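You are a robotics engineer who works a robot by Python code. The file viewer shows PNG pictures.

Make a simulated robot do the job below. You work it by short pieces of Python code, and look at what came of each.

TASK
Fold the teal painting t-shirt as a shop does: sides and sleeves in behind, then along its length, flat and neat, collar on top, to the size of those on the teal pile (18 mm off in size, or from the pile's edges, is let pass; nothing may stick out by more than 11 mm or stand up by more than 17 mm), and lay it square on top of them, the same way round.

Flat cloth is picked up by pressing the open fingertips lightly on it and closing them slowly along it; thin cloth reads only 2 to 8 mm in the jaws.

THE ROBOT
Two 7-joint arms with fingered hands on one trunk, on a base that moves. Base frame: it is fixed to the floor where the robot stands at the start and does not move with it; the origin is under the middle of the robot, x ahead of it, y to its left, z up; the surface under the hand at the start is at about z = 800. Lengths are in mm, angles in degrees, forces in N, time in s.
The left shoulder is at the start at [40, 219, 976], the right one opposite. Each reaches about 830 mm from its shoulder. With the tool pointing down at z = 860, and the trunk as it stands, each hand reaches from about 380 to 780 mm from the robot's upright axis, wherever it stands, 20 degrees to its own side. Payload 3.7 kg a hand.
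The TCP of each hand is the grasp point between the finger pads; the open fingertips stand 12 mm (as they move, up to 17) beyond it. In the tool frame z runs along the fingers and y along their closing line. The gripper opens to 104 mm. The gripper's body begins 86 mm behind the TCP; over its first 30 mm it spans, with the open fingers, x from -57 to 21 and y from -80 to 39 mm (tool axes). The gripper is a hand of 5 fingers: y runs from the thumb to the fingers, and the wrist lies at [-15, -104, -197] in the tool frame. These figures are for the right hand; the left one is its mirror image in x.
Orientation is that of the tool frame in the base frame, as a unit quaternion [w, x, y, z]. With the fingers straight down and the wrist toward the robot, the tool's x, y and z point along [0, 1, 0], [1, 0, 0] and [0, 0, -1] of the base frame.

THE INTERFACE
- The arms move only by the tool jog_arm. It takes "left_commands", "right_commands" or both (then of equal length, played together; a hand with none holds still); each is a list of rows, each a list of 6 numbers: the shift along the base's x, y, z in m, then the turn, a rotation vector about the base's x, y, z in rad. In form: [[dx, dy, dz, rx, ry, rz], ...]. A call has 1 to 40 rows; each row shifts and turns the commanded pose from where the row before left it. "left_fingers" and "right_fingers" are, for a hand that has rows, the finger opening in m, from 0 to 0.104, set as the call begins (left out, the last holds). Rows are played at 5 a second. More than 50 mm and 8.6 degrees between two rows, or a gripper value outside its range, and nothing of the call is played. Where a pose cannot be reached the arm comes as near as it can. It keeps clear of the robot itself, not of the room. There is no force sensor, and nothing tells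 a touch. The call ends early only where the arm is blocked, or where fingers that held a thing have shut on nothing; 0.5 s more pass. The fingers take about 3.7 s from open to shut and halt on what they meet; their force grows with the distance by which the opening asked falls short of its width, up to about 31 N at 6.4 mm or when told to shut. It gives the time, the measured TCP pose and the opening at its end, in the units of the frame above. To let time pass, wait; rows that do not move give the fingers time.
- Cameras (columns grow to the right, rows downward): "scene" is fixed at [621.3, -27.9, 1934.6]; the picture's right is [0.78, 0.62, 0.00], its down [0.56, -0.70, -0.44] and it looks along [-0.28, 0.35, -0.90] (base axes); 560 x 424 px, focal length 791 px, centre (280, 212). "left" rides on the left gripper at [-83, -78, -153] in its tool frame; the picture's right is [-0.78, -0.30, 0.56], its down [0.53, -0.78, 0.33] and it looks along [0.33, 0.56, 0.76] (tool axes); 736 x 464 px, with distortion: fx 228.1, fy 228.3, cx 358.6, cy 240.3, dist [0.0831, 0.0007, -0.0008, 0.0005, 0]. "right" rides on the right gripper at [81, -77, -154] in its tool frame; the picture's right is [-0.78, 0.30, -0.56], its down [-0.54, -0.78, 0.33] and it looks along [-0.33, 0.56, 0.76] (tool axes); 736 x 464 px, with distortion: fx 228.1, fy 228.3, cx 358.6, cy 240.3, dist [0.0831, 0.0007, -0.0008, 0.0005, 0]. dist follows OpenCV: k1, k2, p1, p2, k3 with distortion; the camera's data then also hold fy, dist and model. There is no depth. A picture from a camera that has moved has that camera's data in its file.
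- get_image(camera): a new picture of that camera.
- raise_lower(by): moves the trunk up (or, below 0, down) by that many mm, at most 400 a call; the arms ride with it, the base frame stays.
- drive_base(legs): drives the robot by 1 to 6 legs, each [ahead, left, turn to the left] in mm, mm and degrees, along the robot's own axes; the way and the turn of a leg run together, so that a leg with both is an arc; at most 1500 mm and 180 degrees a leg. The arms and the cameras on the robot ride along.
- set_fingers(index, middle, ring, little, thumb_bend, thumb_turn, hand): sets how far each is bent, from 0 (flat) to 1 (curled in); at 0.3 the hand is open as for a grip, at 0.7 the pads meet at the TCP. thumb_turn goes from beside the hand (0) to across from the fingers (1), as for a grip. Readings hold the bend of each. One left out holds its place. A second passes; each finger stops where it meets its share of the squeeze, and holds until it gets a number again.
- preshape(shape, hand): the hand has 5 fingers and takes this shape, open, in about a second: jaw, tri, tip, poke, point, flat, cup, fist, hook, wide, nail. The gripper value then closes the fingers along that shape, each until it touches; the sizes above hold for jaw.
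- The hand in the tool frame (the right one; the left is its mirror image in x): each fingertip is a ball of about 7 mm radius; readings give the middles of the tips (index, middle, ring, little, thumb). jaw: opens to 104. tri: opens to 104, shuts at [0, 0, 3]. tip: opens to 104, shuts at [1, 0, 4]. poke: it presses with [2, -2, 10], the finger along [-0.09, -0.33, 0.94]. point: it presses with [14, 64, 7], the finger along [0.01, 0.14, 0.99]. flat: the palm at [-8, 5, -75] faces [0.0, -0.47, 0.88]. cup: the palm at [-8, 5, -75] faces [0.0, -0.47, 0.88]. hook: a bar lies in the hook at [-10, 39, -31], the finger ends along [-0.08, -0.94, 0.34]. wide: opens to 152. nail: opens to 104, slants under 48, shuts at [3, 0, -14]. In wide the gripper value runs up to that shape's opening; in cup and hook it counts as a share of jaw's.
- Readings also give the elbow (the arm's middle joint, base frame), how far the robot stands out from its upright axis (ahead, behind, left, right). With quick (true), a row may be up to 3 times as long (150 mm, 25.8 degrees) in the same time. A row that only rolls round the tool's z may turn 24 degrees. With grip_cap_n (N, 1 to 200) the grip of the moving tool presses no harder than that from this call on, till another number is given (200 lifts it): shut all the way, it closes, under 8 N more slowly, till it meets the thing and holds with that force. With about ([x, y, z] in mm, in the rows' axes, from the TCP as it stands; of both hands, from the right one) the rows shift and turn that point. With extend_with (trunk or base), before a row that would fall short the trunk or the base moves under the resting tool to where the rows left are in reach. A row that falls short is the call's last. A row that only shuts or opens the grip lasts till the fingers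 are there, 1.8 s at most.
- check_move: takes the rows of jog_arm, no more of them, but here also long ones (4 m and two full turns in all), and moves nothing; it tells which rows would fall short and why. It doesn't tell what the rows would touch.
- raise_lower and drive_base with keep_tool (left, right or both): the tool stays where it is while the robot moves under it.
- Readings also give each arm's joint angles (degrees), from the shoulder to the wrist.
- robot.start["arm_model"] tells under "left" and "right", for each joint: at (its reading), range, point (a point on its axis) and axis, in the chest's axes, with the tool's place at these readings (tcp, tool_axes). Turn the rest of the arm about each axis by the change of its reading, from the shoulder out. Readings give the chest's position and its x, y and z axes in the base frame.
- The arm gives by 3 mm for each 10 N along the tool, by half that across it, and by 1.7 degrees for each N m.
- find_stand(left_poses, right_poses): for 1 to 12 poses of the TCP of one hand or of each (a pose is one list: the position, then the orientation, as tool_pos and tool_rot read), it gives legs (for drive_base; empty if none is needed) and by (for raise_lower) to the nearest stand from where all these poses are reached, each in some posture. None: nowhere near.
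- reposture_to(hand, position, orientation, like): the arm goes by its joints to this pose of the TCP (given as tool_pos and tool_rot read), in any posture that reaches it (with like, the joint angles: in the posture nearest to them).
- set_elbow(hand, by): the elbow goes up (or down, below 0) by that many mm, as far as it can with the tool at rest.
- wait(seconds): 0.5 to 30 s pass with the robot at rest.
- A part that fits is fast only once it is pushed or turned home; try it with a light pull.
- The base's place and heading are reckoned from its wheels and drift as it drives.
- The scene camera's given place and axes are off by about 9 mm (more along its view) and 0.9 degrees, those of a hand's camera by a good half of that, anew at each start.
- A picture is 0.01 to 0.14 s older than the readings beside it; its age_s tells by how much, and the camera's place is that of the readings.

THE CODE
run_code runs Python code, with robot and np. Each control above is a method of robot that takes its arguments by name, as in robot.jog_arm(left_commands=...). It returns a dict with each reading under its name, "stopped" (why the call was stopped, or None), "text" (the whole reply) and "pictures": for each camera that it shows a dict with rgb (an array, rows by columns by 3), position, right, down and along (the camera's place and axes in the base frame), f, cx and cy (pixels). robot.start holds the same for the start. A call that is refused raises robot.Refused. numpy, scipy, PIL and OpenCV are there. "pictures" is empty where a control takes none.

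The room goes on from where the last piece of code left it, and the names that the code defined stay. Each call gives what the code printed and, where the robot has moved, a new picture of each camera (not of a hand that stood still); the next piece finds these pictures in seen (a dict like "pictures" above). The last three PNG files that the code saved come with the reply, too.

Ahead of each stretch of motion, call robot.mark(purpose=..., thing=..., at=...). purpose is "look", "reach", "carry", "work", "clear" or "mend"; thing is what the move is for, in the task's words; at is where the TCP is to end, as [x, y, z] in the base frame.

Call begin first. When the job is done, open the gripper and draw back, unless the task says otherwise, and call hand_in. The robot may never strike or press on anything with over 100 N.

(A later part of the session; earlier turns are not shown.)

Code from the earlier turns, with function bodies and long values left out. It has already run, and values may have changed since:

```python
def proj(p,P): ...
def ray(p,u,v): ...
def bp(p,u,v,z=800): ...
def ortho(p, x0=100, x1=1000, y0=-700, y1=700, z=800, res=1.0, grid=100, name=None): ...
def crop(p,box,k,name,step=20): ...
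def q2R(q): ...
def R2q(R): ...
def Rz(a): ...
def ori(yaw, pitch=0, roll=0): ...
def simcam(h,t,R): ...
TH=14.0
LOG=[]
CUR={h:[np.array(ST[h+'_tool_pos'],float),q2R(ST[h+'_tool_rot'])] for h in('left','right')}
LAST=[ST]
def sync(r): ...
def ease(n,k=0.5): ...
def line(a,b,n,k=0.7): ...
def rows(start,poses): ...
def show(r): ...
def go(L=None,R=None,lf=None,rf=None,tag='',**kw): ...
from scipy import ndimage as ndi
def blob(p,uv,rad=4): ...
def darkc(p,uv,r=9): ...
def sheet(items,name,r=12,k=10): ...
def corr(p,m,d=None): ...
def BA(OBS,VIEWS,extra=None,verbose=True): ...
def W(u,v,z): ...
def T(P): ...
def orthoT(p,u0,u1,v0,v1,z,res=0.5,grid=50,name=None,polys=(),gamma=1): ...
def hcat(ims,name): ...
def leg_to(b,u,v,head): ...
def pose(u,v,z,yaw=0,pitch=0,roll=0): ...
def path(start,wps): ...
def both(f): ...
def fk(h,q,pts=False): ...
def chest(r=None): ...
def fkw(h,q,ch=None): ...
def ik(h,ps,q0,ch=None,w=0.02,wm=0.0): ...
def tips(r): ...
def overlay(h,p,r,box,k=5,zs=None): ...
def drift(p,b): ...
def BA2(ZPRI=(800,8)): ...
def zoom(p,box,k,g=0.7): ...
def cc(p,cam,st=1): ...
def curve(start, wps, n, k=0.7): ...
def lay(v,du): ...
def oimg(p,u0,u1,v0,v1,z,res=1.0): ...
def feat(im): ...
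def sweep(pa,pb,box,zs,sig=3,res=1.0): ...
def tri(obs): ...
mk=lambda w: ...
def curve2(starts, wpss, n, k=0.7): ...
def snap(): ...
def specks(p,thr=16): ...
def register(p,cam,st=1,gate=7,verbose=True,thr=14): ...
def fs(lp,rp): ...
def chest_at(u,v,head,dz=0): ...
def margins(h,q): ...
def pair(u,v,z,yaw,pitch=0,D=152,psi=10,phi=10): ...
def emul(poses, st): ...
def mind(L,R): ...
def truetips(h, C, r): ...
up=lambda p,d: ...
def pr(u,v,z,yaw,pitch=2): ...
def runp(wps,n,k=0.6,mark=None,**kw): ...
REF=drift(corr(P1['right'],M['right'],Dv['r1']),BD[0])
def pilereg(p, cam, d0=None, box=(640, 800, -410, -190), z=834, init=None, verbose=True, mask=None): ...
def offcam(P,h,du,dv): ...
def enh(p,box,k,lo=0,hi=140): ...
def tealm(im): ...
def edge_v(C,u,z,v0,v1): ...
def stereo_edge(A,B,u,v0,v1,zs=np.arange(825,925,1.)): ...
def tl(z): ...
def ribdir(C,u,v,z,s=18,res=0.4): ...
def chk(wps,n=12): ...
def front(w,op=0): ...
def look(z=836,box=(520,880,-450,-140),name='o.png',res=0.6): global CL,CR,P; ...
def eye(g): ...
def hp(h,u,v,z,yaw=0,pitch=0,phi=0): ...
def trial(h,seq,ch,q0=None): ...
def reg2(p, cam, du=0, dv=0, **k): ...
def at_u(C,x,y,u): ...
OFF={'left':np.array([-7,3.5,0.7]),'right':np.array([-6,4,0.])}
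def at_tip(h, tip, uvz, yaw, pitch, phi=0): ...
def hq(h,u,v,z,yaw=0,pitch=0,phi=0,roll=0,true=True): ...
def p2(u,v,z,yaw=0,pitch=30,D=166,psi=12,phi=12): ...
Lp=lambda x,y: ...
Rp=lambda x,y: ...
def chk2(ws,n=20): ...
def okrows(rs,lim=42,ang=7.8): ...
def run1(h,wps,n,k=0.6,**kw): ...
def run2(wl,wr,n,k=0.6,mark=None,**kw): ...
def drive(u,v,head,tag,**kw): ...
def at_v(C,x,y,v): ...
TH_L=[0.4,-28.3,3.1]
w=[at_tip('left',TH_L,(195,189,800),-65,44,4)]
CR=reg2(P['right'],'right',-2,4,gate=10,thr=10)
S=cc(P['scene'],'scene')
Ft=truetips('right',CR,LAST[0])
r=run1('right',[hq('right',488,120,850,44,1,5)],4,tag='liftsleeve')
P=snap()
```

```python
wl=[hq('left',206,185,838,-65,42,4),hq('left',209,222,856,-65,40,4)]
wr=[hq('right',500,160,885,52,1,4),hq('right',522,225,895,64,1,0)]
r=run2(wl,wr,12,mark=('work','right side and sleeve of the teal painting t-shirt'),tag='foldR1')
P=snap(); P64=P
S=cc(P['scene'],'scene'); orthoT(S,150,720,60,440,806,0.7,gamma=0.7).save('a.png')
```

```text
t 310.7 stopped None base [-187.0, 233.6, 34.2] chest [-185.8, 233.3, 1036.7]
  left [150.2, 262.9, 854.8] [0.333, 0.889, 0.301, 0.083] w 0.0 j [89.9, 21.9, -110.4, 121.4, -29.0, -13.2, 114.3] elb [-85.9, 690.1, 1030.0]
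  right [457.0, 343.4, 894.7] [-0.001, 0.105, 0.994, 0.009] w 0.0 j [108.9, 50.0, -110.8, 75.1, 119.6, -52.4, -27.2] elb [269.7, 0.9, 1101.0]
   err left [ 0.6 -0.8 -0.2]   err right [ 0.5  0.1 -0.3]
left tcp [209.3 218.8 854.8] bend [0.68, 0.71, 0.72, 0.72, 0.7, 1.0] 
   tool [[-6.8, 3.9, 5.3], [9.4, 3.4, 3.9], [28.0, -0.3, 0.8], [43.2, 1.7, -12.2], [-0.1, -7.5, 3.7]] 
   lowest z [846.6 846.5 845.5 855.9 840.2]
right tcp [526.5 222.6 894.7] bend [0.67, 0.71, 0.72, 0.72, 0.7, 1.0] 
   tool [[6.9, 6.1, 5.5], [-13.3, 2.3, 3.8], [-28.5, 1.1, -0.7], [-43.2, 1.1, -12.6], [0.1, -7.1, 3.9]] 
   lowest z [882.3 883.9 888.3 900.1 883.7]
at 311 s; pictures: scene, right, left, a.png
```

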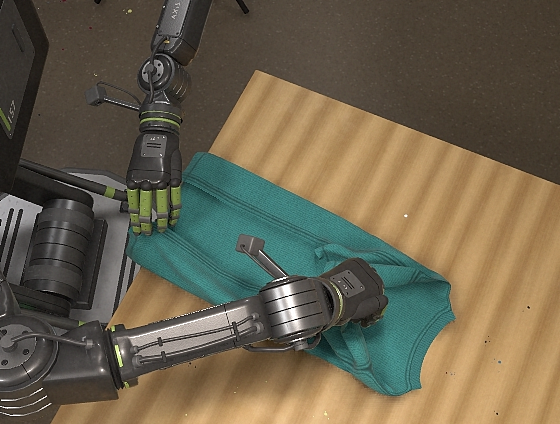

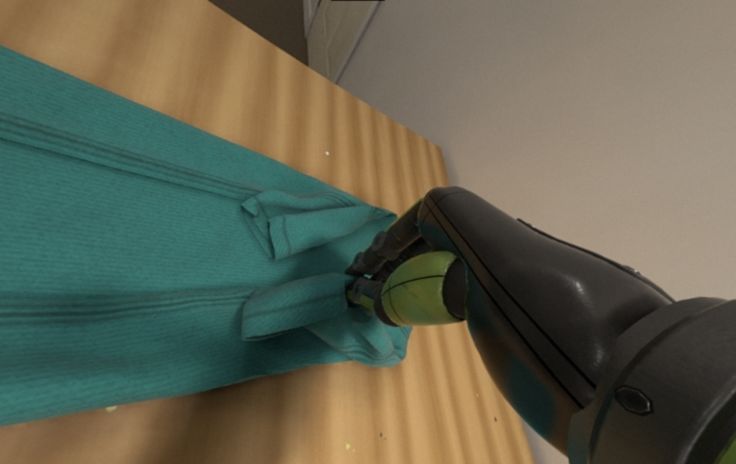

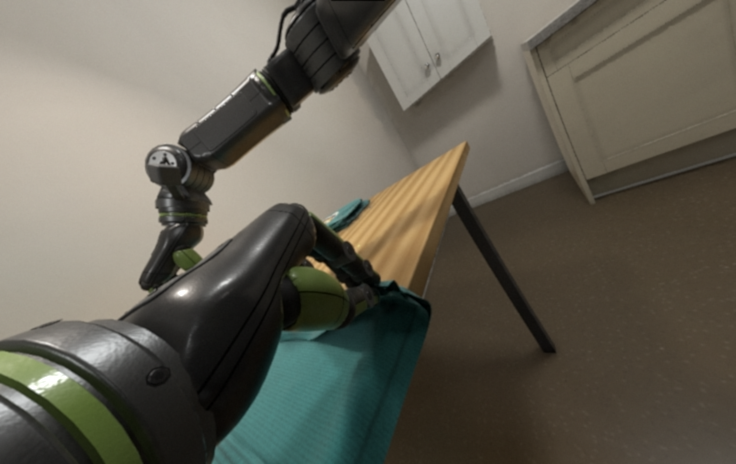

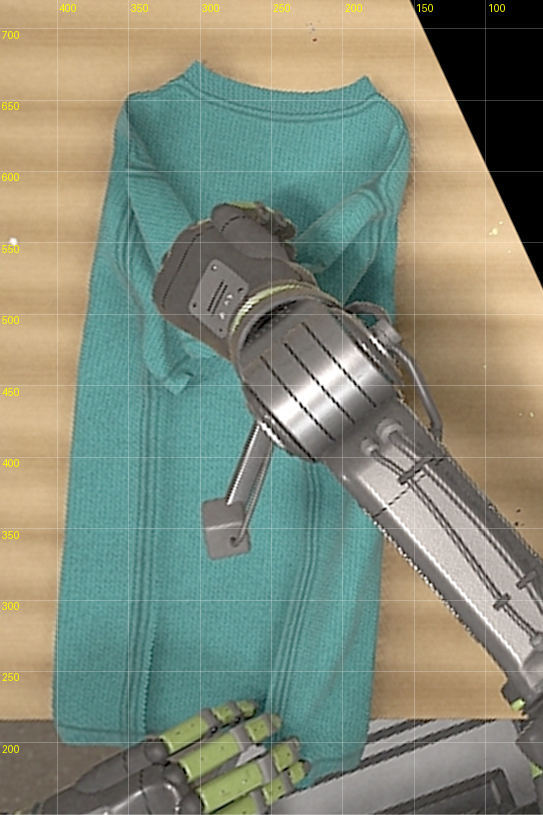

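```python
wl=[hq('left',207,250,846,-65,40,4),hq('left',204,272,833,-65,38,4)]
wr=[hq('right',540,262,875,72,1,-4),hq('right',552,290,840,78,0,-8)]
r=run2(wl,wr,10,mark=('work','right side and sleeve of the teal painting t-shirt'),tag='foldR2')
P=snap(); P65=P
S=cc(P['scene'],'scene'); CR=reg2(P['right'],'right',-2,4,gate=10,thr=10)
hcat([orthoT(S,150,720,100,440,806,0.7,gamma=0.7),orthoT(CR,150,720,100,440,808,0.7,gamma=0.7)],'a.png')
```

```text
t 313.0 stopped None base [-187.0, 233.6, 34.2] chest [-185.8, 234.4, 1036.4]
  left [132.9, 310.5, 831.6] [0.319, 0.894, 0.304, 0.077] w 0.0 j [85.8, 31.4, -109.8, 122.6, -32.0, -5.5, 111.4] elb [-131.1, 718.1, 1009.9]
  right [470.3, 413.1, 839.5] [0.071, -0.017, 0.997, 0.002] w 0.0 j [98.8, 37.5, -107.3, 62.2, 121.2, -49.1, -46.0] elb [284.1, 74.0, 1071.1]
   err left [ 0.2 -0.5 -0.4]   err right [ 0.4 -0.6 -0.5]
left tcp [204.1 269.1 831.6] bend [0.68, 0.71, 0.72, 0.72, 0.7, 1.0] 
   tool [[-6.8, 3.9, 5.3], [9.4, 3.4, 3.9], [28.0, -0.3, 0.8], [43.2, 1.7, -12.2], [-0.1, -7.5, 3.7]] 
   lowest z [823.2 823.1 822.2 832.8 817.1]
right tcp [556.3 287.1 839.5] bend [0.67, 0.71, 0.72, 0.72, 0.7, 1.0] 
   tool [[6.9, 6.1, 5.5], [-13.3, 2.3, 3.8], [-28.5, 1.1, -0.7], [-43.2, 1.1, -12.6], [-0.7, -6.2, 2.8]] 
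   lowest z [826.1 830.6 837.2 851.1 829.8]
right 4 d(uvz) [-0.7 -2.2 -0.9] rot [-0.17 -0.11  0.07] rms 0.32
at 313 s; pictures: scene, right, left, a.png
```

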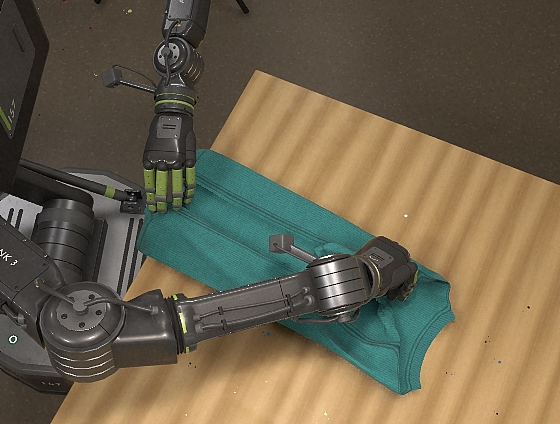

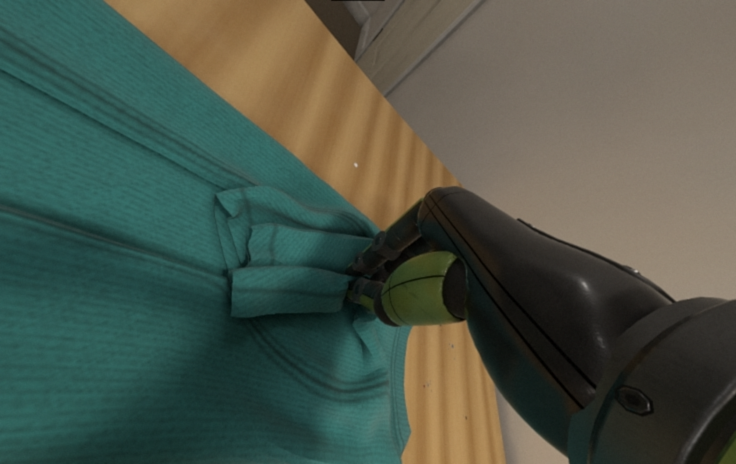

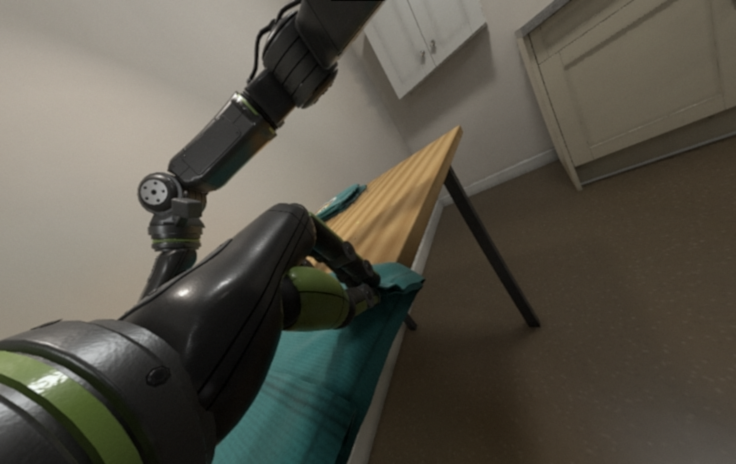

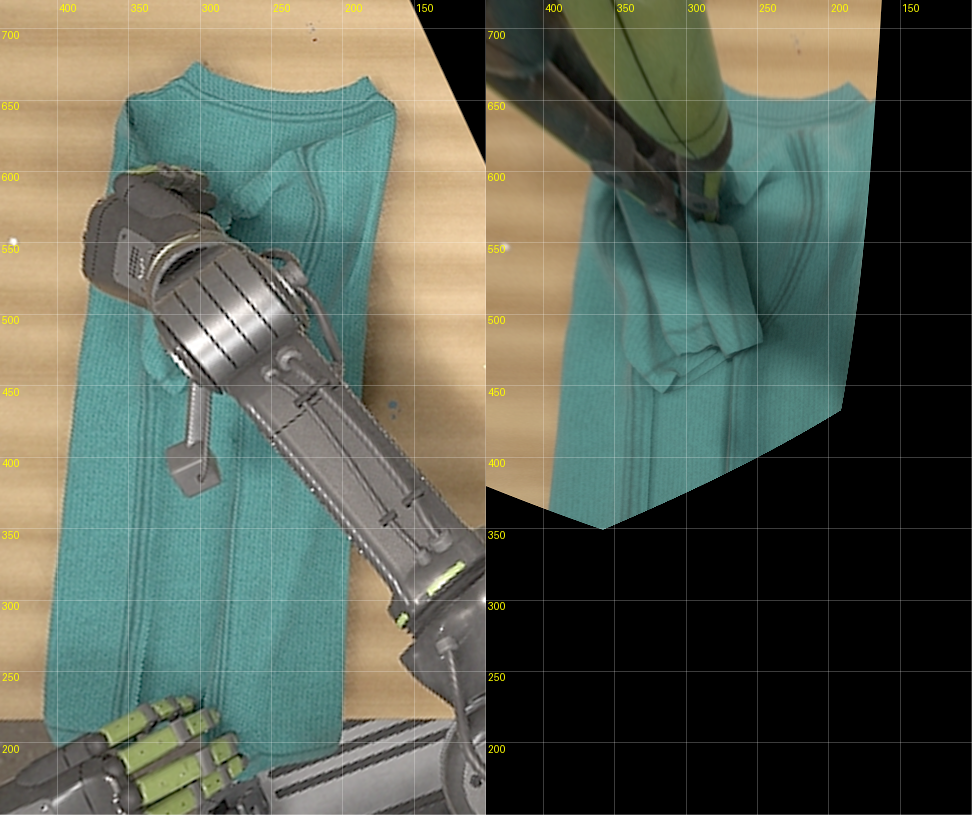

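```python
wl=[hq('left',204,284,835,-65,38,4),hq('left',203,294,826,-65,38,4)]
wr=[hq('right',553,294,837,78,0,-8),hq('right',554,297,833,78,0,-8)]
r=run2(wl,wr,6,mark=('work','right side and sleeve of the teal painting t-shirt'),tag='foldR3')
P=snap(); P66=P
S=cc(P['scene'],'scene')
def tealmask(C,u0,u1,v0,v1,z,res=1.0):
    im=oimg(C,u0,u1,v0,v1,z,res); return ndi.gaussian_filter(tealm(im),0.7)>0.04
def edges(C,us,z=807,v0=100,v1=440):
    for u in us:
        m=tealmask(C,u-1,u+1,v0,v1,z)[0]; i=np.where(m)[0]
        if len(i): print(u,'left',v1-i[0],'right',v1-i[-1],'w',i[-1]-i[0])
edges(S,range(220,660,40))
orthoT(S,150,720,100,440,806,0.7,gamma=0.7).save('a.png')
```

```text
t 314.7 stopped None base [-187.0, 233.6, 34.2] chest [-186.0, 234.5, 1036.4]
  left [127.0, 332.2, 824.6] [0.319, 0.894, 0.304, 0.077] w 0.0 j [82.5, 36.2, -107.5, 122.4, -33.5, -0.8, 109.5] elb [-156.2, 728.0, 996.0]
  right [470.4, 420.9, 833.3] [0.071, -0.016, 0.997, 0.003] w 0.0 j [97.7, 36.2, -106.9, 60.8, 121.2, -48.7, -46.2] elb [284.0, 80.9, 1067.0]
   err left [ 0.6  0.1 -0.4]   err right [ 0.3 -0.   0.3]
left tcp [203.6 291.6 824.6] bend [0.68, 0.71, 0.72, 0.72, 0.7, 1.0] 
   tool [[-6.8, 3.9, 5.3], [9.4, 3.4, 3.9], [28.0, -0.3, 0.8], [43.2, 1.7, -12.2], [-0.1, -7.5, 3.7]] 
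   lowest z [816.2 816.1 815.2 825.8 810.1]
right tcp [558.3 294.6 833.3] bend [0.67, 0.71, 0.72, 0.72, 0.7, 1.0] 
   tool [[6.9, 6.1, 5.5], [-13.3, 2.3, 3.8], [-28.5, 1.1, -0.7], [-43.2, 1.1, -12.6], [-0.7, -6.2, 2.8]] 
   lowest z [819.9 824.4 831.  844.9 823.6]
220 left 421 right 222 w 199
260 left 417 right 218 w 199
300 left 412 right 213 w 199
340 left 406 right 208 w 198
380 left 400 right 228 w 172
420 left 394 right 263 w 131
460 left 389 right 194 w 195
500 left 381 right 189 w 192
540 left 257 right 184 w 73
580 left 293 right 175 w 118
620 left 359 right 165 w 194
at 315 s; pictures: scene, right, left, a.png
```

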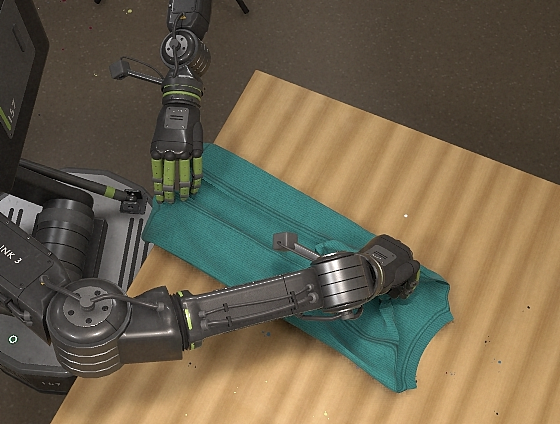

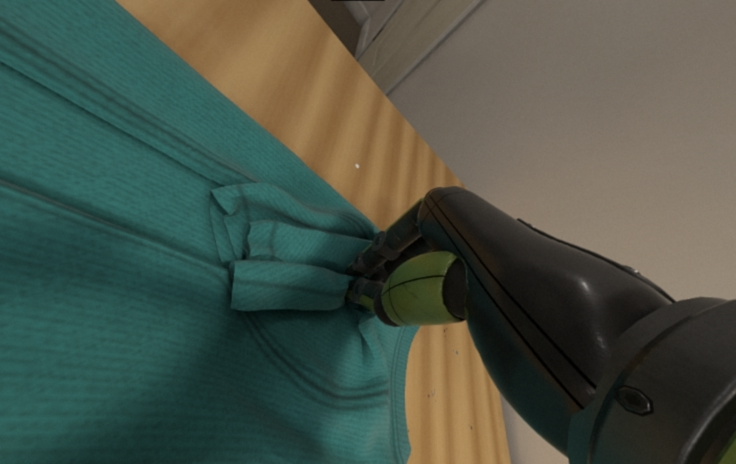

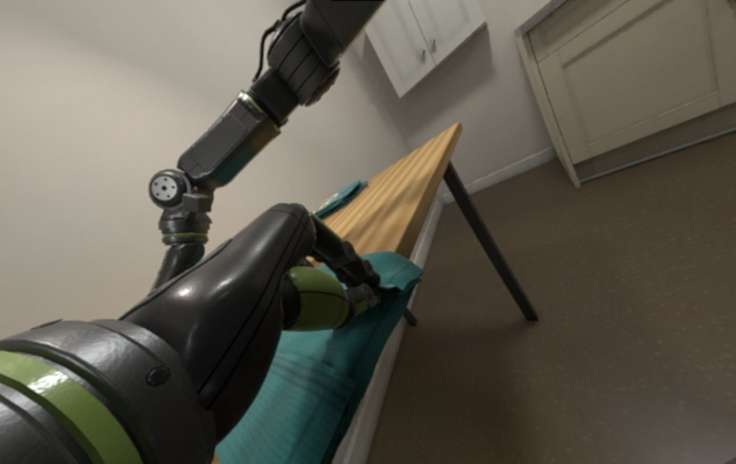

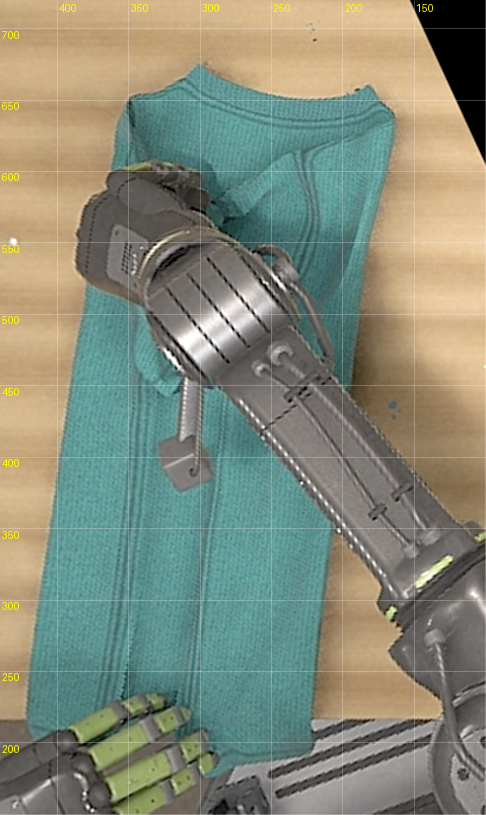

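```python
wl=[hq('left',200,296,830,-65,38,4),hq('left',180,312,832,-60,36,4),hq('left',175,335,875,-45,25,6)]
wr=[hq('right',555,318,833,78,2,-8),hq('right',556,352,835,78,4,-8),hq('right',545,345,880,70,2,-4)]
L,R=curve2([CUR['left'],CUR['right']],[wl,wr],16,0.6)
L=[tuple(CUR['left'])]*4+L; R=[tuple(CUR['right'])]*4+R
c=robot.check_move(left_commands=rows(CUR['left'],L),right_commands=rows(CUR['right'],R)); print(c['text'][:200], okrows(rows(CUR['left'],L)),okrows(rows(CUR['right'],R)))
if 'every row' in c['text']:
    robot.mark(purpose='clear',thing='right side and sleeve of the teal painting t-shirt',at=R[-1][0].round().tolist())
    r=go(L,R,lf=36,rf=40,tag='rel5'); tips(r)
P=snap(); P67=P
S=cc(P['scene'],'scene'); edges(S,range(220,660,40)); CR=reg2(P['right'],'right',-2,2,gate=10,thr=10)
hcat([orthoT(S,150,720,100,440,806,0.7,gamma=0.7),orthoT(CR,150,720,100,440,810,0.7,gamma=0.7)],'a.png')
```

```text
every row is in reach
left fingertips at the last pose, as now bent (base frame): [[91.0, 356.0, 872.0], [99.0, 369.0, 871.0], [106.0, 388.0, 870.0], [111.0, 403.0, 881.0], [86.0, 367.0, 867.0]]
right True True
t 320.1 stopped None base [-187.0, 233.6, 34.2] chest [-186.3, 234.2, 1035.6]
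  left [89.2, 364.6, 873.7] [0.212, 0.854, 0.471, 0.061] w 37.2 j [122.2, 30.8, -130.4, 141.7, -5.4, -26.7, 118.6] elb [-159.9, 698.1, 1174.9]
  right [449.9, 465.9, 880.2] [0.035, 0.052, 0.998, 0.017] w 41.0 j [102.8, 31.1, -108.2, 60.2, 120.5, -48.7, -30.7] elb [279.0, 106.9, 1092.9]
   err left [-0.1 -0.6 -0.3]   err right [0.1 0.6 0.2]
left tcp [174.8 332.2 873.7] bend [0.56, 0.56, 0.56, 0.56, 0.56, 1.0] 
   tool [[-5.6, 25.0, 3.8], [11.2, 25.1, 4.4], [27.6, 26.1, 0.2], [42.4, 28.0, -11.7], [0.3, -26.5, 2.8]] 
   lowest z [874.3 872.2 874.8 885.  853. ]
right tcp [549.2 343.2 880.2] bend [0.55, 0.54, 0.55, 0.55, 0.54, 1.0] 
   tool [[5.5, 27.2, 4.0], [-10.5, 26.7, 4.0], [-26.6, 27.8, -0.1], [-41.4, 28.7, -12.1], [-0.4, -27.5, 2.7]] 
   lowest z [869.9 870.9 876.2 889.2 869.5]
220 left 421 right 217 w 204
260 left 417 right 212 w 205
300 left 412 right 240 w 172
340 left 406 right 279 w 127
380 left 392 right 198 w 194
420 left 389 right 195 w 194
460 left 292 right 192 w 100
500 left 316 right 188 w 128
540 left 352 right 181 w 171
580 left 369 right 174 w 195
620 left 359 right 167 w 192
right 5 d(uvz) [-0.1  1.3  0.3] rot [-0.05 -0.09 -0.25] rms 0.43
at 320 s; pictures: scene, right, left, a.png
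```

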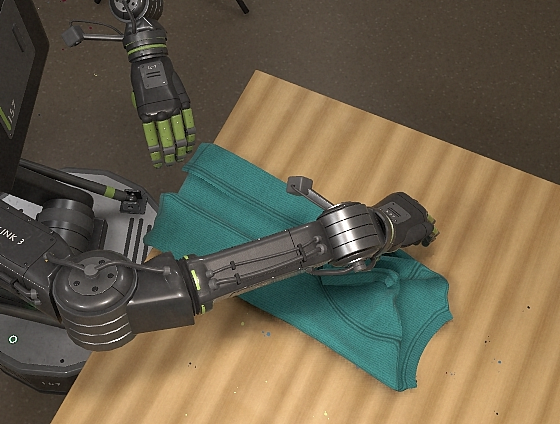

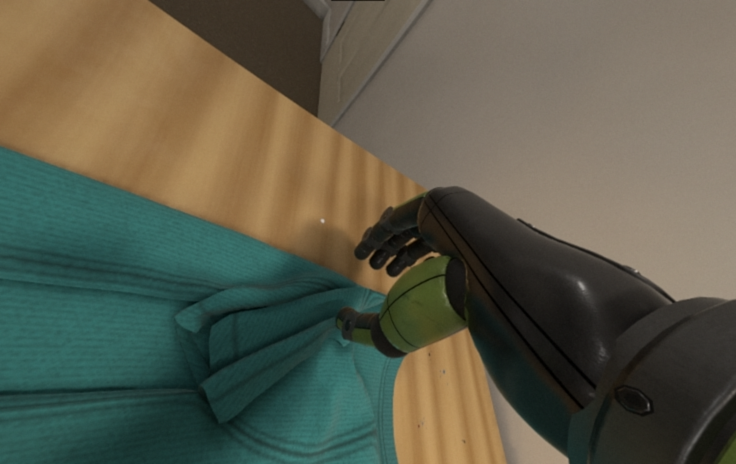

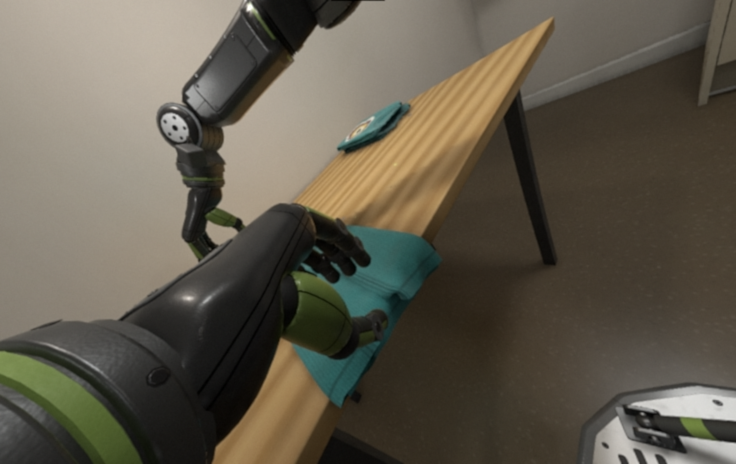

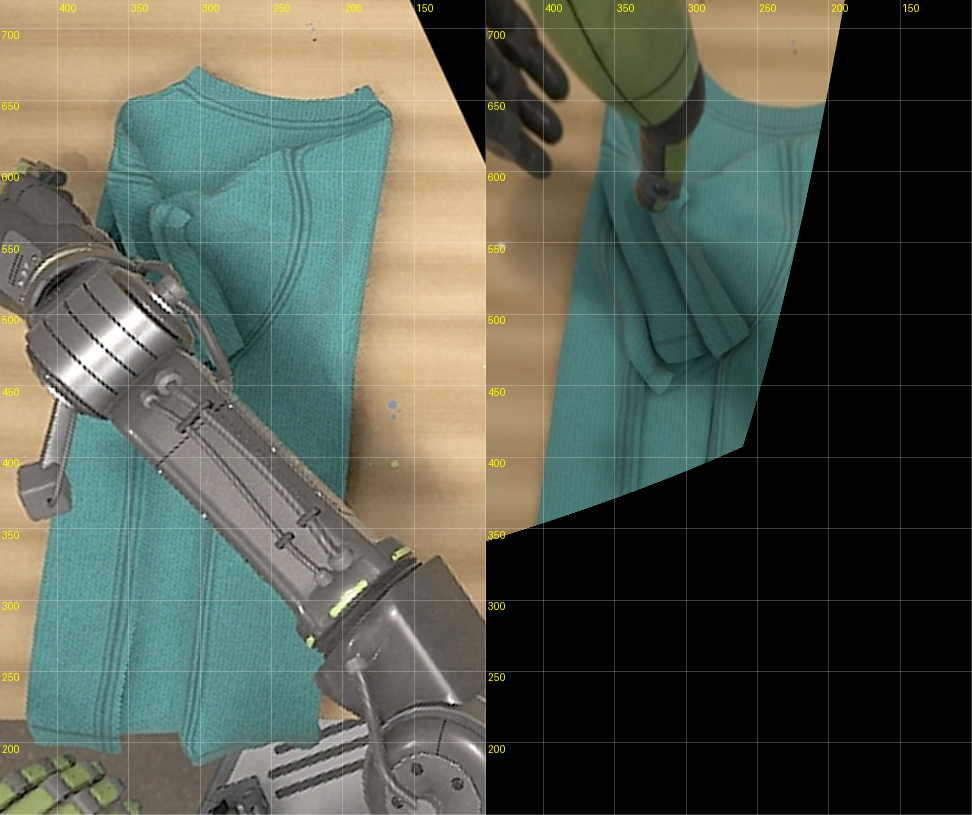

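```python
AX=-8.5; O=np.array([666.,242.]); ES=np.array([np.cos(np.radians(AX)),np.sin(np.radians(AX))]); ET=np.array([-ES[1],ES[0]])
def st(s,t): return O+s*ES+t*ET
def ST(p): d=np.array(p[:2])-O; return np.array([d@ES,d@ET]).round(1)
print(st(-700,14))
r=drive(-40,358,AX,'drive9')
def ps(s,t,z,pitch=2,D=154,psi=10,phi=9,dyaw=0):
    u,v=st(s,t); out=pair(u,v,z,AX+dyaw,pitch,D=D,psi=psi,phi=phi)
    return [(p-W(*OFF[h]),Rm) for (p,Rm),h in zip(out,('left','right'))]
OFF['left']=np.array([-2,2,0.]); OFF['right']=np.array([-3,2,0.])
a=ps(-200,14,935,0,D=200); b=ps(-110,14,925,-8,D=170)
r=run2([a[0],b[0]],[a[1],b[1]],16,mark=('reach','shoulders of the teal painting t-shirt'),lf=40,rf=40,tag='overshoulders')
P=snap(); P68=P
CL=reg2(P['left'],'left',-2,3,gate=14); CR=reg2(P['right'],'right',-2,3,gate=14,thr=10); S=cc(P['scene'],'scene')
hcat([orthoT(CL,400,720,130,420,810,0.5,gamma=0.7),orthoT(CR,400,720,130,420,810,0.5,gamma=0.7)],'a.png')
orthoT(S,150,720,100,440,806,0.7,gamma=0.7).save('b.png'); edges(S,range(220,660,40))
```

```text
[-24.2417726  359.31280988]
t 322.5 stopped None base [-124.2, 336.6, 5.7] chest [-125.1, 337.9, 1035.6]
  left [179.6, 320.6, 873.8] [0.22, 0.944, 0.246, 0.007] w 37.2 j [122.1, 30.8, -130.4, 141.7, -5.4, -26.7, 118.6] elb [120.0, 732.2, 1173.8]
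  right [544.5, 236.8, 879.9] [0.038, 0.297, 0.954, 0.007] w 41.0 j [102.8, 31.1, -108.2, 60.2, 120.5, -48.8, -30.8] elb [223.0, 4.0, 1091.9]
[252. 268. 874.] [586.  98. 880.]
t 326.6 stopped None base [-124.2, 336.7, 5.7] chest [-123.8, 338.7, 1034.8]
  left [471.6, 482.8, 924.5] [0.01, 0.727, 0.677, -0.114] w 40.3 j [117.9, 22.8, -120.7, 73.1, 111.2, -51.4, 38.4] elb [149.2, 693.1, 1166.9]
  right [489.2, 312.8, 925.4] [-0.113, 0.604, 0.789, -0.001] w 41.0 j [115.9, 23.7, -116.8, 73.0, 107.5, -53.7, 39.6] elb [215.1, 40.1, 1157.9]
   err left [ 0.5  0.3 -0.5]   err right [ 0.8 -0.7  0.4]
left tcp [574.4 354.4 924.5] bend [0.55, 0.55, 0.54, 0.55, 0.55, 1.0] 
   tool [[-6.1, 27.3, 4.2], [11.7, 27.4, 3.8], [27.8, 27.8, -0.7], [43.2, 28.6, -12.0], [-0.2, -27.8, 3.3]] 
   lowest z [910.7 907.9 909.3 917.4 918.2]
right tcp [550.3 185.2 925.4] bend [0.55, 0.54, 0.55, 0.55, 0.54, 1.0] 
   tool [[5.5, 27.2, 4.0], [-10.5, 26.7, 4.0], [-26.6, 27.8, -0.1], [-41.4, 28.7, -12.1], [-0.4, -27.5, 2.7]] 
   lowest z [911.7 909.  909.9 918.9 919.5]
left 7 d(uvz) [ 0.5  0.6 -0. ] rot [ 0.03 -0.04 -0.25] rms 0.11
right 10 d(uvz) [ 0.3  0.4 -0.2] rot [-0.07 -0.1  -0.02] rms 0.23
220 left 421 right 217 w 204
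260 left 417 right 219 w 198
300 left 412 right 243 w 169
340 left 406 right 266 w 140
380 left 401 right 298 w 103
420 left 384 right 312 w 72
460 left 390 right 311 w 79
500 left 383 right 272 w 111
540 left 376 right 270 w 106
580 left 368 right 265 w 103
620 left 359 right 167 w 192
at 327 s; pictures: scene, right, left, a.png, b.png
```

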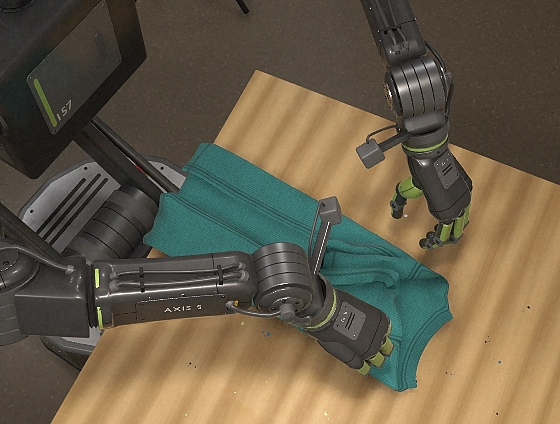

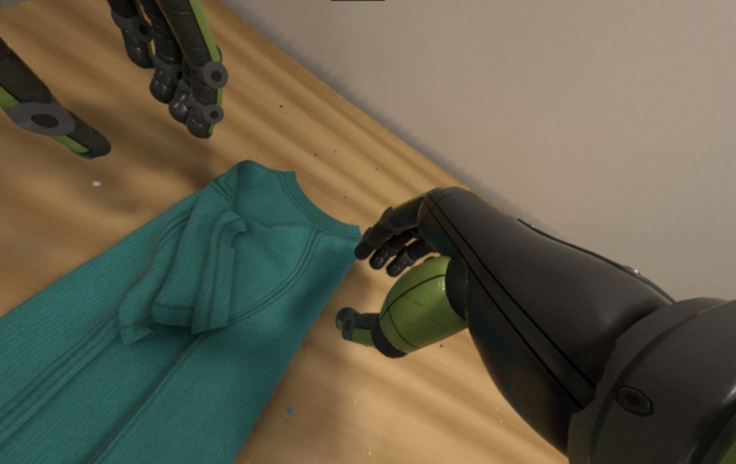

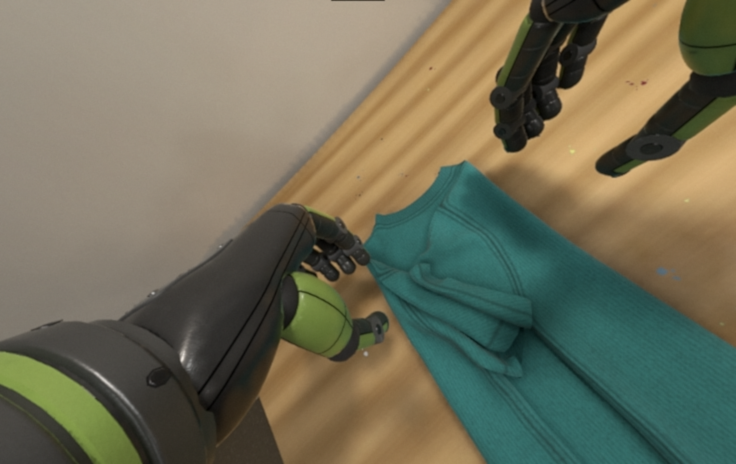

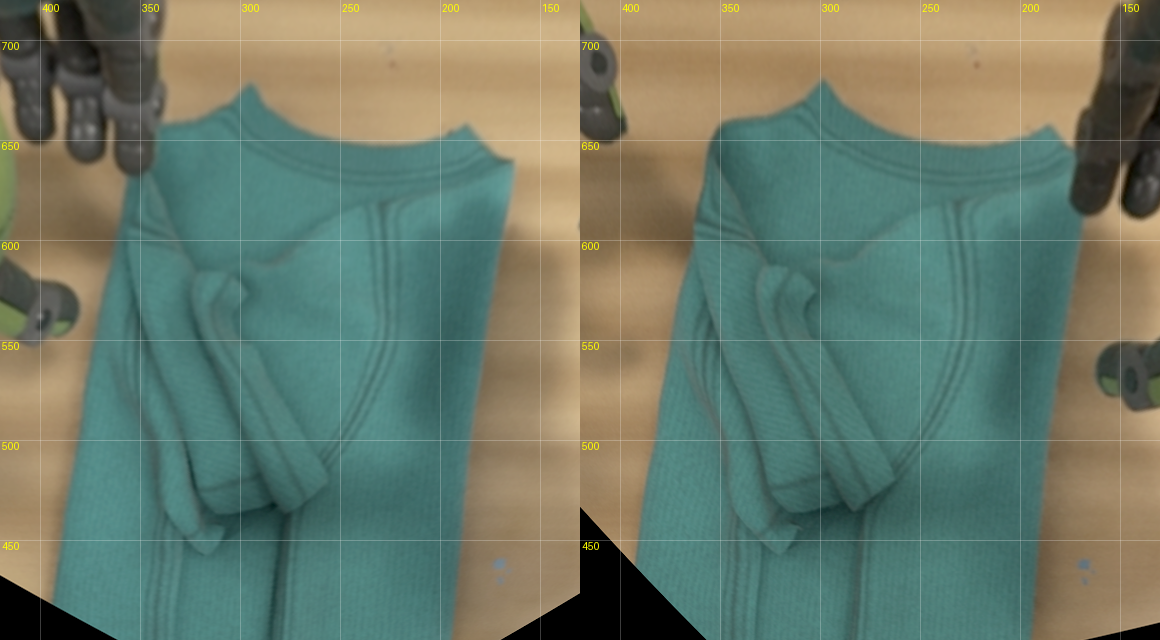

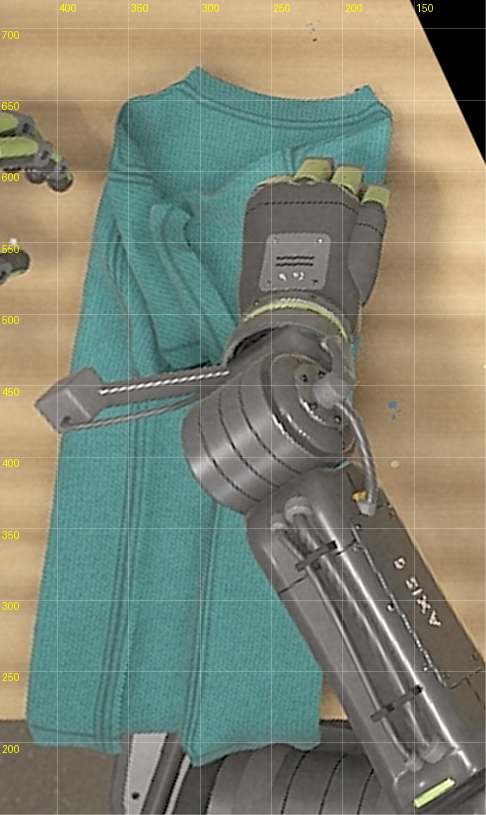

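```python
P=snap()
S=cc(P['scene'],'scene')
I=orthoT(S,130,760,60,520,807,res=0.6,gamma=0.7); I.save('a.png')
hcat([enh(P['left'],(0,0,736,464),1.2,0,200),enh(P['right'],(0,0,736,464),1.2,0,200)],'b.png')
print(LAST[0]['text'])
```

```text
t: 326.6
left_tool_pos: [471.6, 482.8, 924.5]
left_tool_rot: [0.01, 0.727, 0.677, -0.114]
left_width: 40.3
left_shape: jaw
left_bend: [0.55, 0.55, 0.54, 0.55, 0.55, 1.0]
left_fingertips: [[-6.1, 27.3, 4.2], [11.7, 27.4, 3.8], [27.8, 27.8, -0.7], [43.2, 28.6, -12.0], [-0.2, -27.8, 3.3]]
left_joint angles: [117.9, 22.8, -120.7, 73.1, 111.2, -51.4, 38.4]
left_elbow: [149.2, 693.1, 1166.9]
right_tool_pos: [489.2, 312.8, 925.4]
right_tool_rot: [-0.113, 0.604, 0.789, -0.001]
right_width: 41.0
right_shape: jaw
right_bend: [0.55, 0.54, 0.55, 0.55, 0.54, 1.0]
right_fingertips: [[5.5, 27.2, 4.0], [-10.5, 26.7, 4.0], [-26.6, 27.8, -0.1], [-41.4, 28.7, -12.1], [-0.4, -27.5, 2.7]]
right_joint angles: [115.9, 23.7, -116.8, 73.0, 107.5, -53.7, 39.6]
right_elbow: [215.1, 40.1, 1157.9]
left joints allow a turn about the tool's z of: [70.0, -80.0]
right joints allow a turn about the tool's z of: [80.0, -70.0]
trunk travel left (down, up): [-273.0, 198.0]
robot x, y, heading: [-124.2, 336.7, 5.7]
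stands out: [680.0, 410.0, 400.0, 410.0]
chest position: [-123.8, 338.7, 1034.8]
chest axes: [[0.9953, 0.0971, -0.0028], [-0.0971, 0.9953, 0.0], [0.0028, 0.0003, 1.0]]
at 327 s; pictures: a.png, b.png
```

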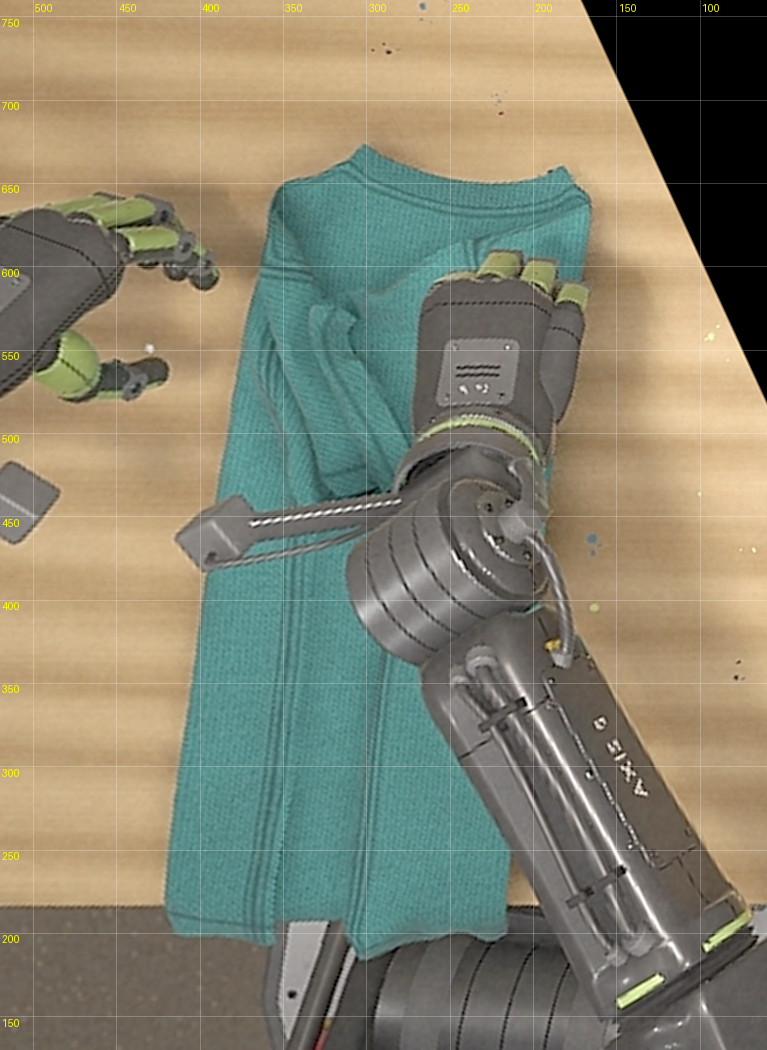

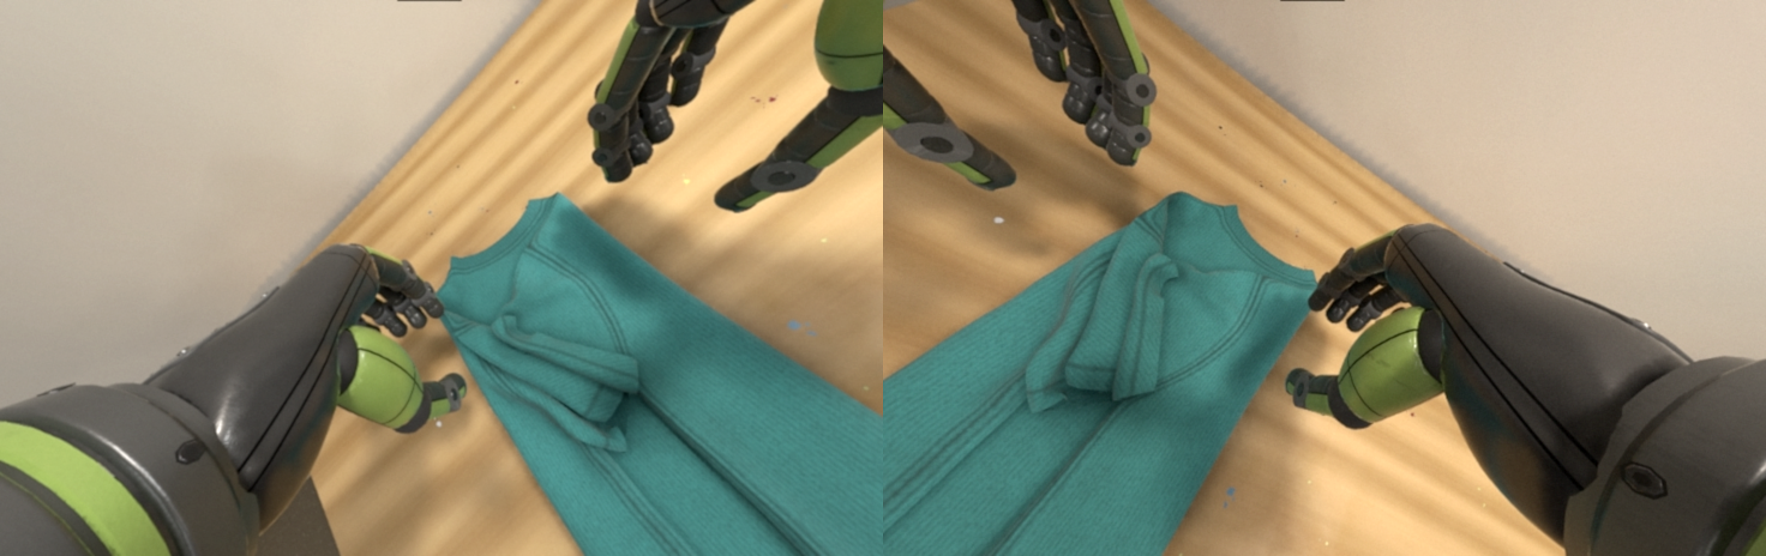

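```python
print(type(REF), REF.keys() if isinstance(REF,dict) else '')
for i,(tag,r) in enumerate(LOG):
    b=r['robot x, y, heading']
    def pit(h):
        Rr=q2R(r[h+'_tool_rot']); z=Rr[:,2]; y=Rr[:,1]
        return np.degrees(np.arcsin(y[2])).round(), (np.degrees(np.arctan2(y[1],y[0]))-TH).round()
    print(i,tag,r['t'],'L',T(r['left_tool_pos']).round(),pit('left'),r['left_width'],'R',T(r['right_tool_pos']).round(),pit('right'),r['right_width'],'B',T([b[0],b[1],0])[:2].round(),round(b[2]-TH),round(r['chest position'][2]))
```

```text
1089.] (np.float64(2.0), np.float64(-74.0)) 0.0 R [ 587. -128. 1089.] (np.float64(2.0), np.float64(-54.0)) 0.0 B [ 138. -137.] -9 1082
37 swing 153.4 L [ 450. -219. 1068.] (np.float64(2.0), np.float64(-9.0)) 0.0 R [ 453. -375. 1068.] (np.float64(2.0), np.float64(11.0)) 0.0 B [ 138. -137.] -9 1083
38 lay3a 158.9 L [ 743. -219.  888.] (np.float64(-14.0), np.float64(-9.0)) 0.0 R [ 746. -377.  887.] (np.float64(-14.0), np.float64(11.0)) 0.0 B [ 139. -137.] -9 1083
39 lay3b 160.8 L [ 751. -222.  918.] (np.float64(-14.0), np.float64(-10.0)) 0.0 R [ 753. -379.  918.] (np.float64(-14.0), np.float64(10.0)) 0.0 B [ 138. -137.] -9 1083
40 lay3c 165.4 L [ 779. -220.  914.] (np.float64(-12.0), np.float64(-11.0)) 0.0 R [ 777. -378.  913.] (np.float64(-12.0), np.float64(9.0)) 0.0 B [ 138. -137.] -9 1083
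41 lay3d 168.1 L [ 805. -220.  871.] (np.float64(-2.0), np.float64(-12.0)) 0.0 R [ 801. -378.  870.] (np.float64(-2.0), np.float64(8.0)) 0.0 B [ 138. -137.] -9 1084
42 rel3 171.2 L [ 824. -220.  869.] (np.float64(18.0), np.float64(-12.0)) 25.1 R [ 820. -378.  869.] (np.float64(17.0), np.float64(8.0)) 25.1 B [ 138. -137.] -9 1085
43 up3 175.8 L [ 643. -180.  964.] (np.float64(-14.0), np.float64(-12.0)) 25.5 R [ 635. -411.  965.] (np.float64(-14.0), np.float64(8.0)) 25.5 B [ 138. -137.] -9 1081
44 drive5 177.9 L [ 463. -133.  965.] (np.float64(-14.0), np.float64(-3.0)) 25.5 R [ 493. -362.  965.] (np.float64(-14.0), np.float64(18.0)) 25.5 B [ -39. -173.] 0 1081
45 pregripL 181.6 L [ 565. -148.  871.] (np.float64(48.0), np.float64(-28.0)) 47.9 R [ 505. -385.  945.] (np.float64(28.0), np.float64(14.0)) 48.6 B [ -39. -173.] 0 1082
46 scoopL 183.6 L [ 633. -183.  862.] (np.float64(48.0), np.float64(-42.0)) 47.9 R [ 505. -386.  945.] (np.float64(28.0), np.float64(14.0)) 48.6 B [ -39. -173.] 0 1082
47 scoopL2 184.6 L [ 641. -187.  875.] (np.float64(48.0), np.float64(-42.0)) 47.9 R [ 505. -386.  945.] (np.float64(28.0), np.float64(14.0)) 48.6 B [ -39. -173.] 0 1082
48 closeL 188.4 L [ 641. -187.  877.] (np.float64(48.0), np.float64(-42.0)) 0.0 R [ 505. -386.  945.] (np.float64(28.0), np.float64(14.0)) 48.6 B [ -39. -173.] 0 1082
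49 liftL 191.4 L [ 662. -208. 1000.] (np.float64(42.0), np.float64(-24.0)) 0.0 R [ 522. -360.  904.] (np.float64(48.0), np.float64(13.0)) 48.6 B [ -39. -173.] 0 1081
50 pregripR 194.0 L [ 656. -229. 1032.] (np.float64(42.0), np.float64(-26.0)) 0.0 R [ 580. -282.  898.] (np.float64(48.0), np.float64(14.0)) 48.6 B [ -39. -173.] 0 1081
51 scoopR 198.0 L [ 654. -230. 1047.] (np.float64(42.0), np.float64(-26.0)) 0.0 R [ 632. -291.  882.] (np.float64(40.0), np.float64(-30.0)) 48.6 B [ -39. -173.] 0 1082
52 closeR 203.2 L [ 654. -230. 1047.] (np.float64(42.0), np.float64(-26.0)) 0.0 R [ 629. -293.  882.] (np.float64(40.0), np.float64(-30.0)) 0.0 B [ -39. -173.] 0 1082
53 open1 208.0 L [ 670. -205. 1150.] (np.float64(27.0), np.float64(-14.0)) 0.0 R [ 670. -371. 1150.] (np.float64(27.0), np.float64(14.0)) 0.0 B [ -39. -173.] 0 1082
54 raise 211.7 L [ 670. -206. 1294.] (np.float64(27.0), np.float64(-14.0)) 0.0 R [ 671. -372. 1294.] (np.float64(27.0), np.float64(14.0)) 0.0 B [ -39. -173.] 0 1227
55 open2 216.2 L [ 589. -196. 1317.] (np.float64(6.0), np.float64(-12.0)) 0.0 R [ 588. -362. 1318.] (np.float64(6.0), np.float64(12.0)) 0.0 B [ -39. -173.] 0 1227
56 drive6 221.5 L [ 435.  248. 1317.] (np.float64(6.0), np.float64(-12.0)) 0.0 R [ 435.   82. 1318.] (np.float64(6.0), np.float64(12.0)) 0.0 B [-194.  269.] 0 1227
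57 toedge 230.9 L [ 186.  342. 1235.] (np.float64(6.0), np.float64(-12.0)) 0.0 R [ 187.  176. 1234.] (np.float64(6.0), np.float64(12.0)) 0.0 B [-194.  269.] 0 1227
58 lay4a 236.0 L [ 385.  341. 1040.] (np.float64(6.0), np.float64(-12.0)) 0.0 R [ 385.  176. 1039.] (np.float64(6.0), np.float64(12.0)) 0.0 B [-194.  269.] 0 1227
59 lower 239.7 L [ 385.  342. 1042.] (np.float64(6.0), np.float64(-12.0)) 0.0 R [ 385.  176. 1040.] (np.float64(6.0), np.float64(12.0)) 0.0 B [-194.  269.] 0 1040
60 lay4b 243.1 L [480. 344. 933.] (np.float64(10.0), np.float64(-12.0)) 0.0 R [479. 177. 933.] (np.float64(10.0), np.float64(12.0)) 0.0 B [-194.  269.] 0 1038
61 drive7 247.1 L [480. 343. 933.] (np.float64(10.0), np.float64(-12.0)) 0.0 R [480. 177. 934.] (np.float64(10.0), np.float64(12.0)) 0.0 B [-64. 266.] 0 1036
62 lay4c 250.6 L [600. 343. 842.] (np.float64(-12.0), np.float64(-12.0)) 0.0 R [600. 178. 842.] (np.float64(-12.0), np.float64(12.0)) 0.0 B [-64. 266.] 0 1037
63 lay4d 253.9 L [622. 346. 833.] (np.float64(-13.0), np.float64(-12.0)) 0.0 R [622. 175. 834.] (np.float64(-14.0), np.float64(12.0)) 0.0 B [-64. 266.] 0 1037
64 rel4 259.6 L [690. 347. 870.] (np.float64(8.0), np.float64(-12.0)) 41.4 R [689. 173. 870.] (np.float64(8.0), np.float64(12.0)) 38.8 B [-64. 266.] 0 1036
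65 oversleeves 263.6 L [500. 330. 940.] (np.float64(-10.0), np.float64(-12.0)) 41.4 R [470.  90. 940.] (np.float64(-10.0), np.float64(12.0)) 38.8 B [-64. 266.] 0 1036
66 aboveLflap 266.7 L [311. 348. 826.] (np.float64(1.0), np.float64(-0.0)) 97.7 R [470.  90. 940.] (np.float64(-10.0), np.float64(12.0)) 38.8 B [-64. 266.] 0 1038
67 touchLflap 272.9 L [311. 348. 816.] (np.float64(2.0), np.float64(-0.0)) 97.7 R [470.  90. 940.] (np.float64(-10.0), np.float64(12.0)) 38.8 B [-64. 266.] 0 1038
68 dragL1 275.5 L [311. 320. 816.] (np.float64(2.0), np.float64(2.0)) 101.1 R [470.  90. 940.] (np.float64(-10.0), np.float64(12.0)) 38.8 B [-64. 266.] 0 1037
69 dragback 277.3 L [310. 351. 816.] (np.float64(2.0), np.float64(0.0)) 95.0 R [470.  90. 940.] (np.float64(-10.0), np.float64(12.0)) 38.8 B [-64. 266.] 0 1037
70 upL 287.9 L [338. 308. 900.] (np.float64(18.0), np.float64(-30.0)) 99.2 R [470.  90. 940.] (np.float64(-10.0), np.float64(12.0)) 38.8 B [-64. 266.] 0 1037
71 drive8 289.9 L [237. 446. 900.] (np.float64(18.0), np.float64(-10.0)) 99.2 R [436. 286. 941.] (np.float64(-10.0), np.float64(32.0)) 38.8 B [-125.  272.] 20 1037
72 prehem 293.6 L [175. 248. 850.] (np.float64(48.0), np.float64(-50.0)) 43.3 R [481. 106. 880.] (np.float64(-0.0), np.float64(52.0)) 41.4 B [-125.  272.] 20 1037
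73 hemgap 296.3 L [207. 171. 803.] (np.float64(44.0), np.float64(-65.0)) 43.3 R [481. 106. 880.] (np.float64(-0.0), np.float64(52.0)) 41.4 B [-125.  272.] 20 1037
74 hemlift 297.4 L [205. 169. 816.] (np.float64(44.0), np.float64(-65.0)) 43.3 R [481. 106. 880.] (np.float64(-0.0), np.float64(52.0)) 41.4 B [-125.  272.] 20 1037
75 hemclose 299.7 L [203. 170. 820.] (np.float64(44.0), np.float64(-65.0)) 0.0 R [481. 106. 880.] (np.float64(-0.0), np.float64(52.0)) 41.4 B [-125.  272.] 20 1037
76 touchsleeve 302.0 L [203. 170. 820.] (np.float64(44.0), np.float64(-65.0)) 0.0 R [486. 105. 817.] (np.float64(1.0), np.float64(40.0)) 42.2 B [-125.  272.] 20 1037
77 closesleeve 306.3 L [203. 170. 820.] (np.float64(44.0), np.float64(-65.0)) 0.0 R [486. 106. 817.] (np.float64(1.0), np.float64(40.0)) 0.0 B [-125.  272.] 20 1037
78 liftsleeve 307.5 L [203. 169. 820.] (np.float64(44.0), np.float64(-65.0)) 0.0 R [492. 117. 850.] (np.float64(1.0), np.float64(44.0)) 0.0 B [-125.  272.] 20 1037
79 foldR1 310.7 L [209. 219. 855.] (np.float64(40.0), np.float64(-65.0)) 0.0 R [527. 223. 895.] (np.float64(1.0), np.float64(64.0)) 0.0 B [-125.  272.] 20 1037
80 foldR2 313.0 L [204. 269. 832.] (np.float64(38.0), np.float64(-65.0)) 0.0 R [556. 287. 840.] (np.float64(0.0), np.float64(78.0)) 0.0 B [-125.  272.] 20 1036
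81 foldR3 314.7 L [204. 292. 825.] (np.float64(38.0), np.float64(-65.0)) 0.0 R [558. 295. 833.] (np.float64(0.0), np.float64(78.0)) 0.0 B [-125.  272.] 20 1036
82 rel5 320.1 L [175. 332. 874.] (np.float64(25.0), np.float64(-45.0)) 37.2 R [549. 343. 880.] (np.float64(2.0), np.float64(70.0)) 41.0 B [-125.  272.] 20 1036
83 drive9 322.5 L [252. 268. 874.] (np.float64(25.0), np.float64(-73.0)) 37.2 R [586.  98. 880.] (np.float64(2.0), np.float64(41.0)) 41.0 B [-39. 357.] -8 1036
84 overshoulders 326.6 L [574. 354. 924.] (np.float64(-8.0), np.float64(-19.0)) 40.3 R [550. 185. 925.] (np.float64(-8.0), np.float64(2.0)) 41.0 B [-39. 357.] -8 1035
at 327 s; pictures: none, as the robot has not moved
```

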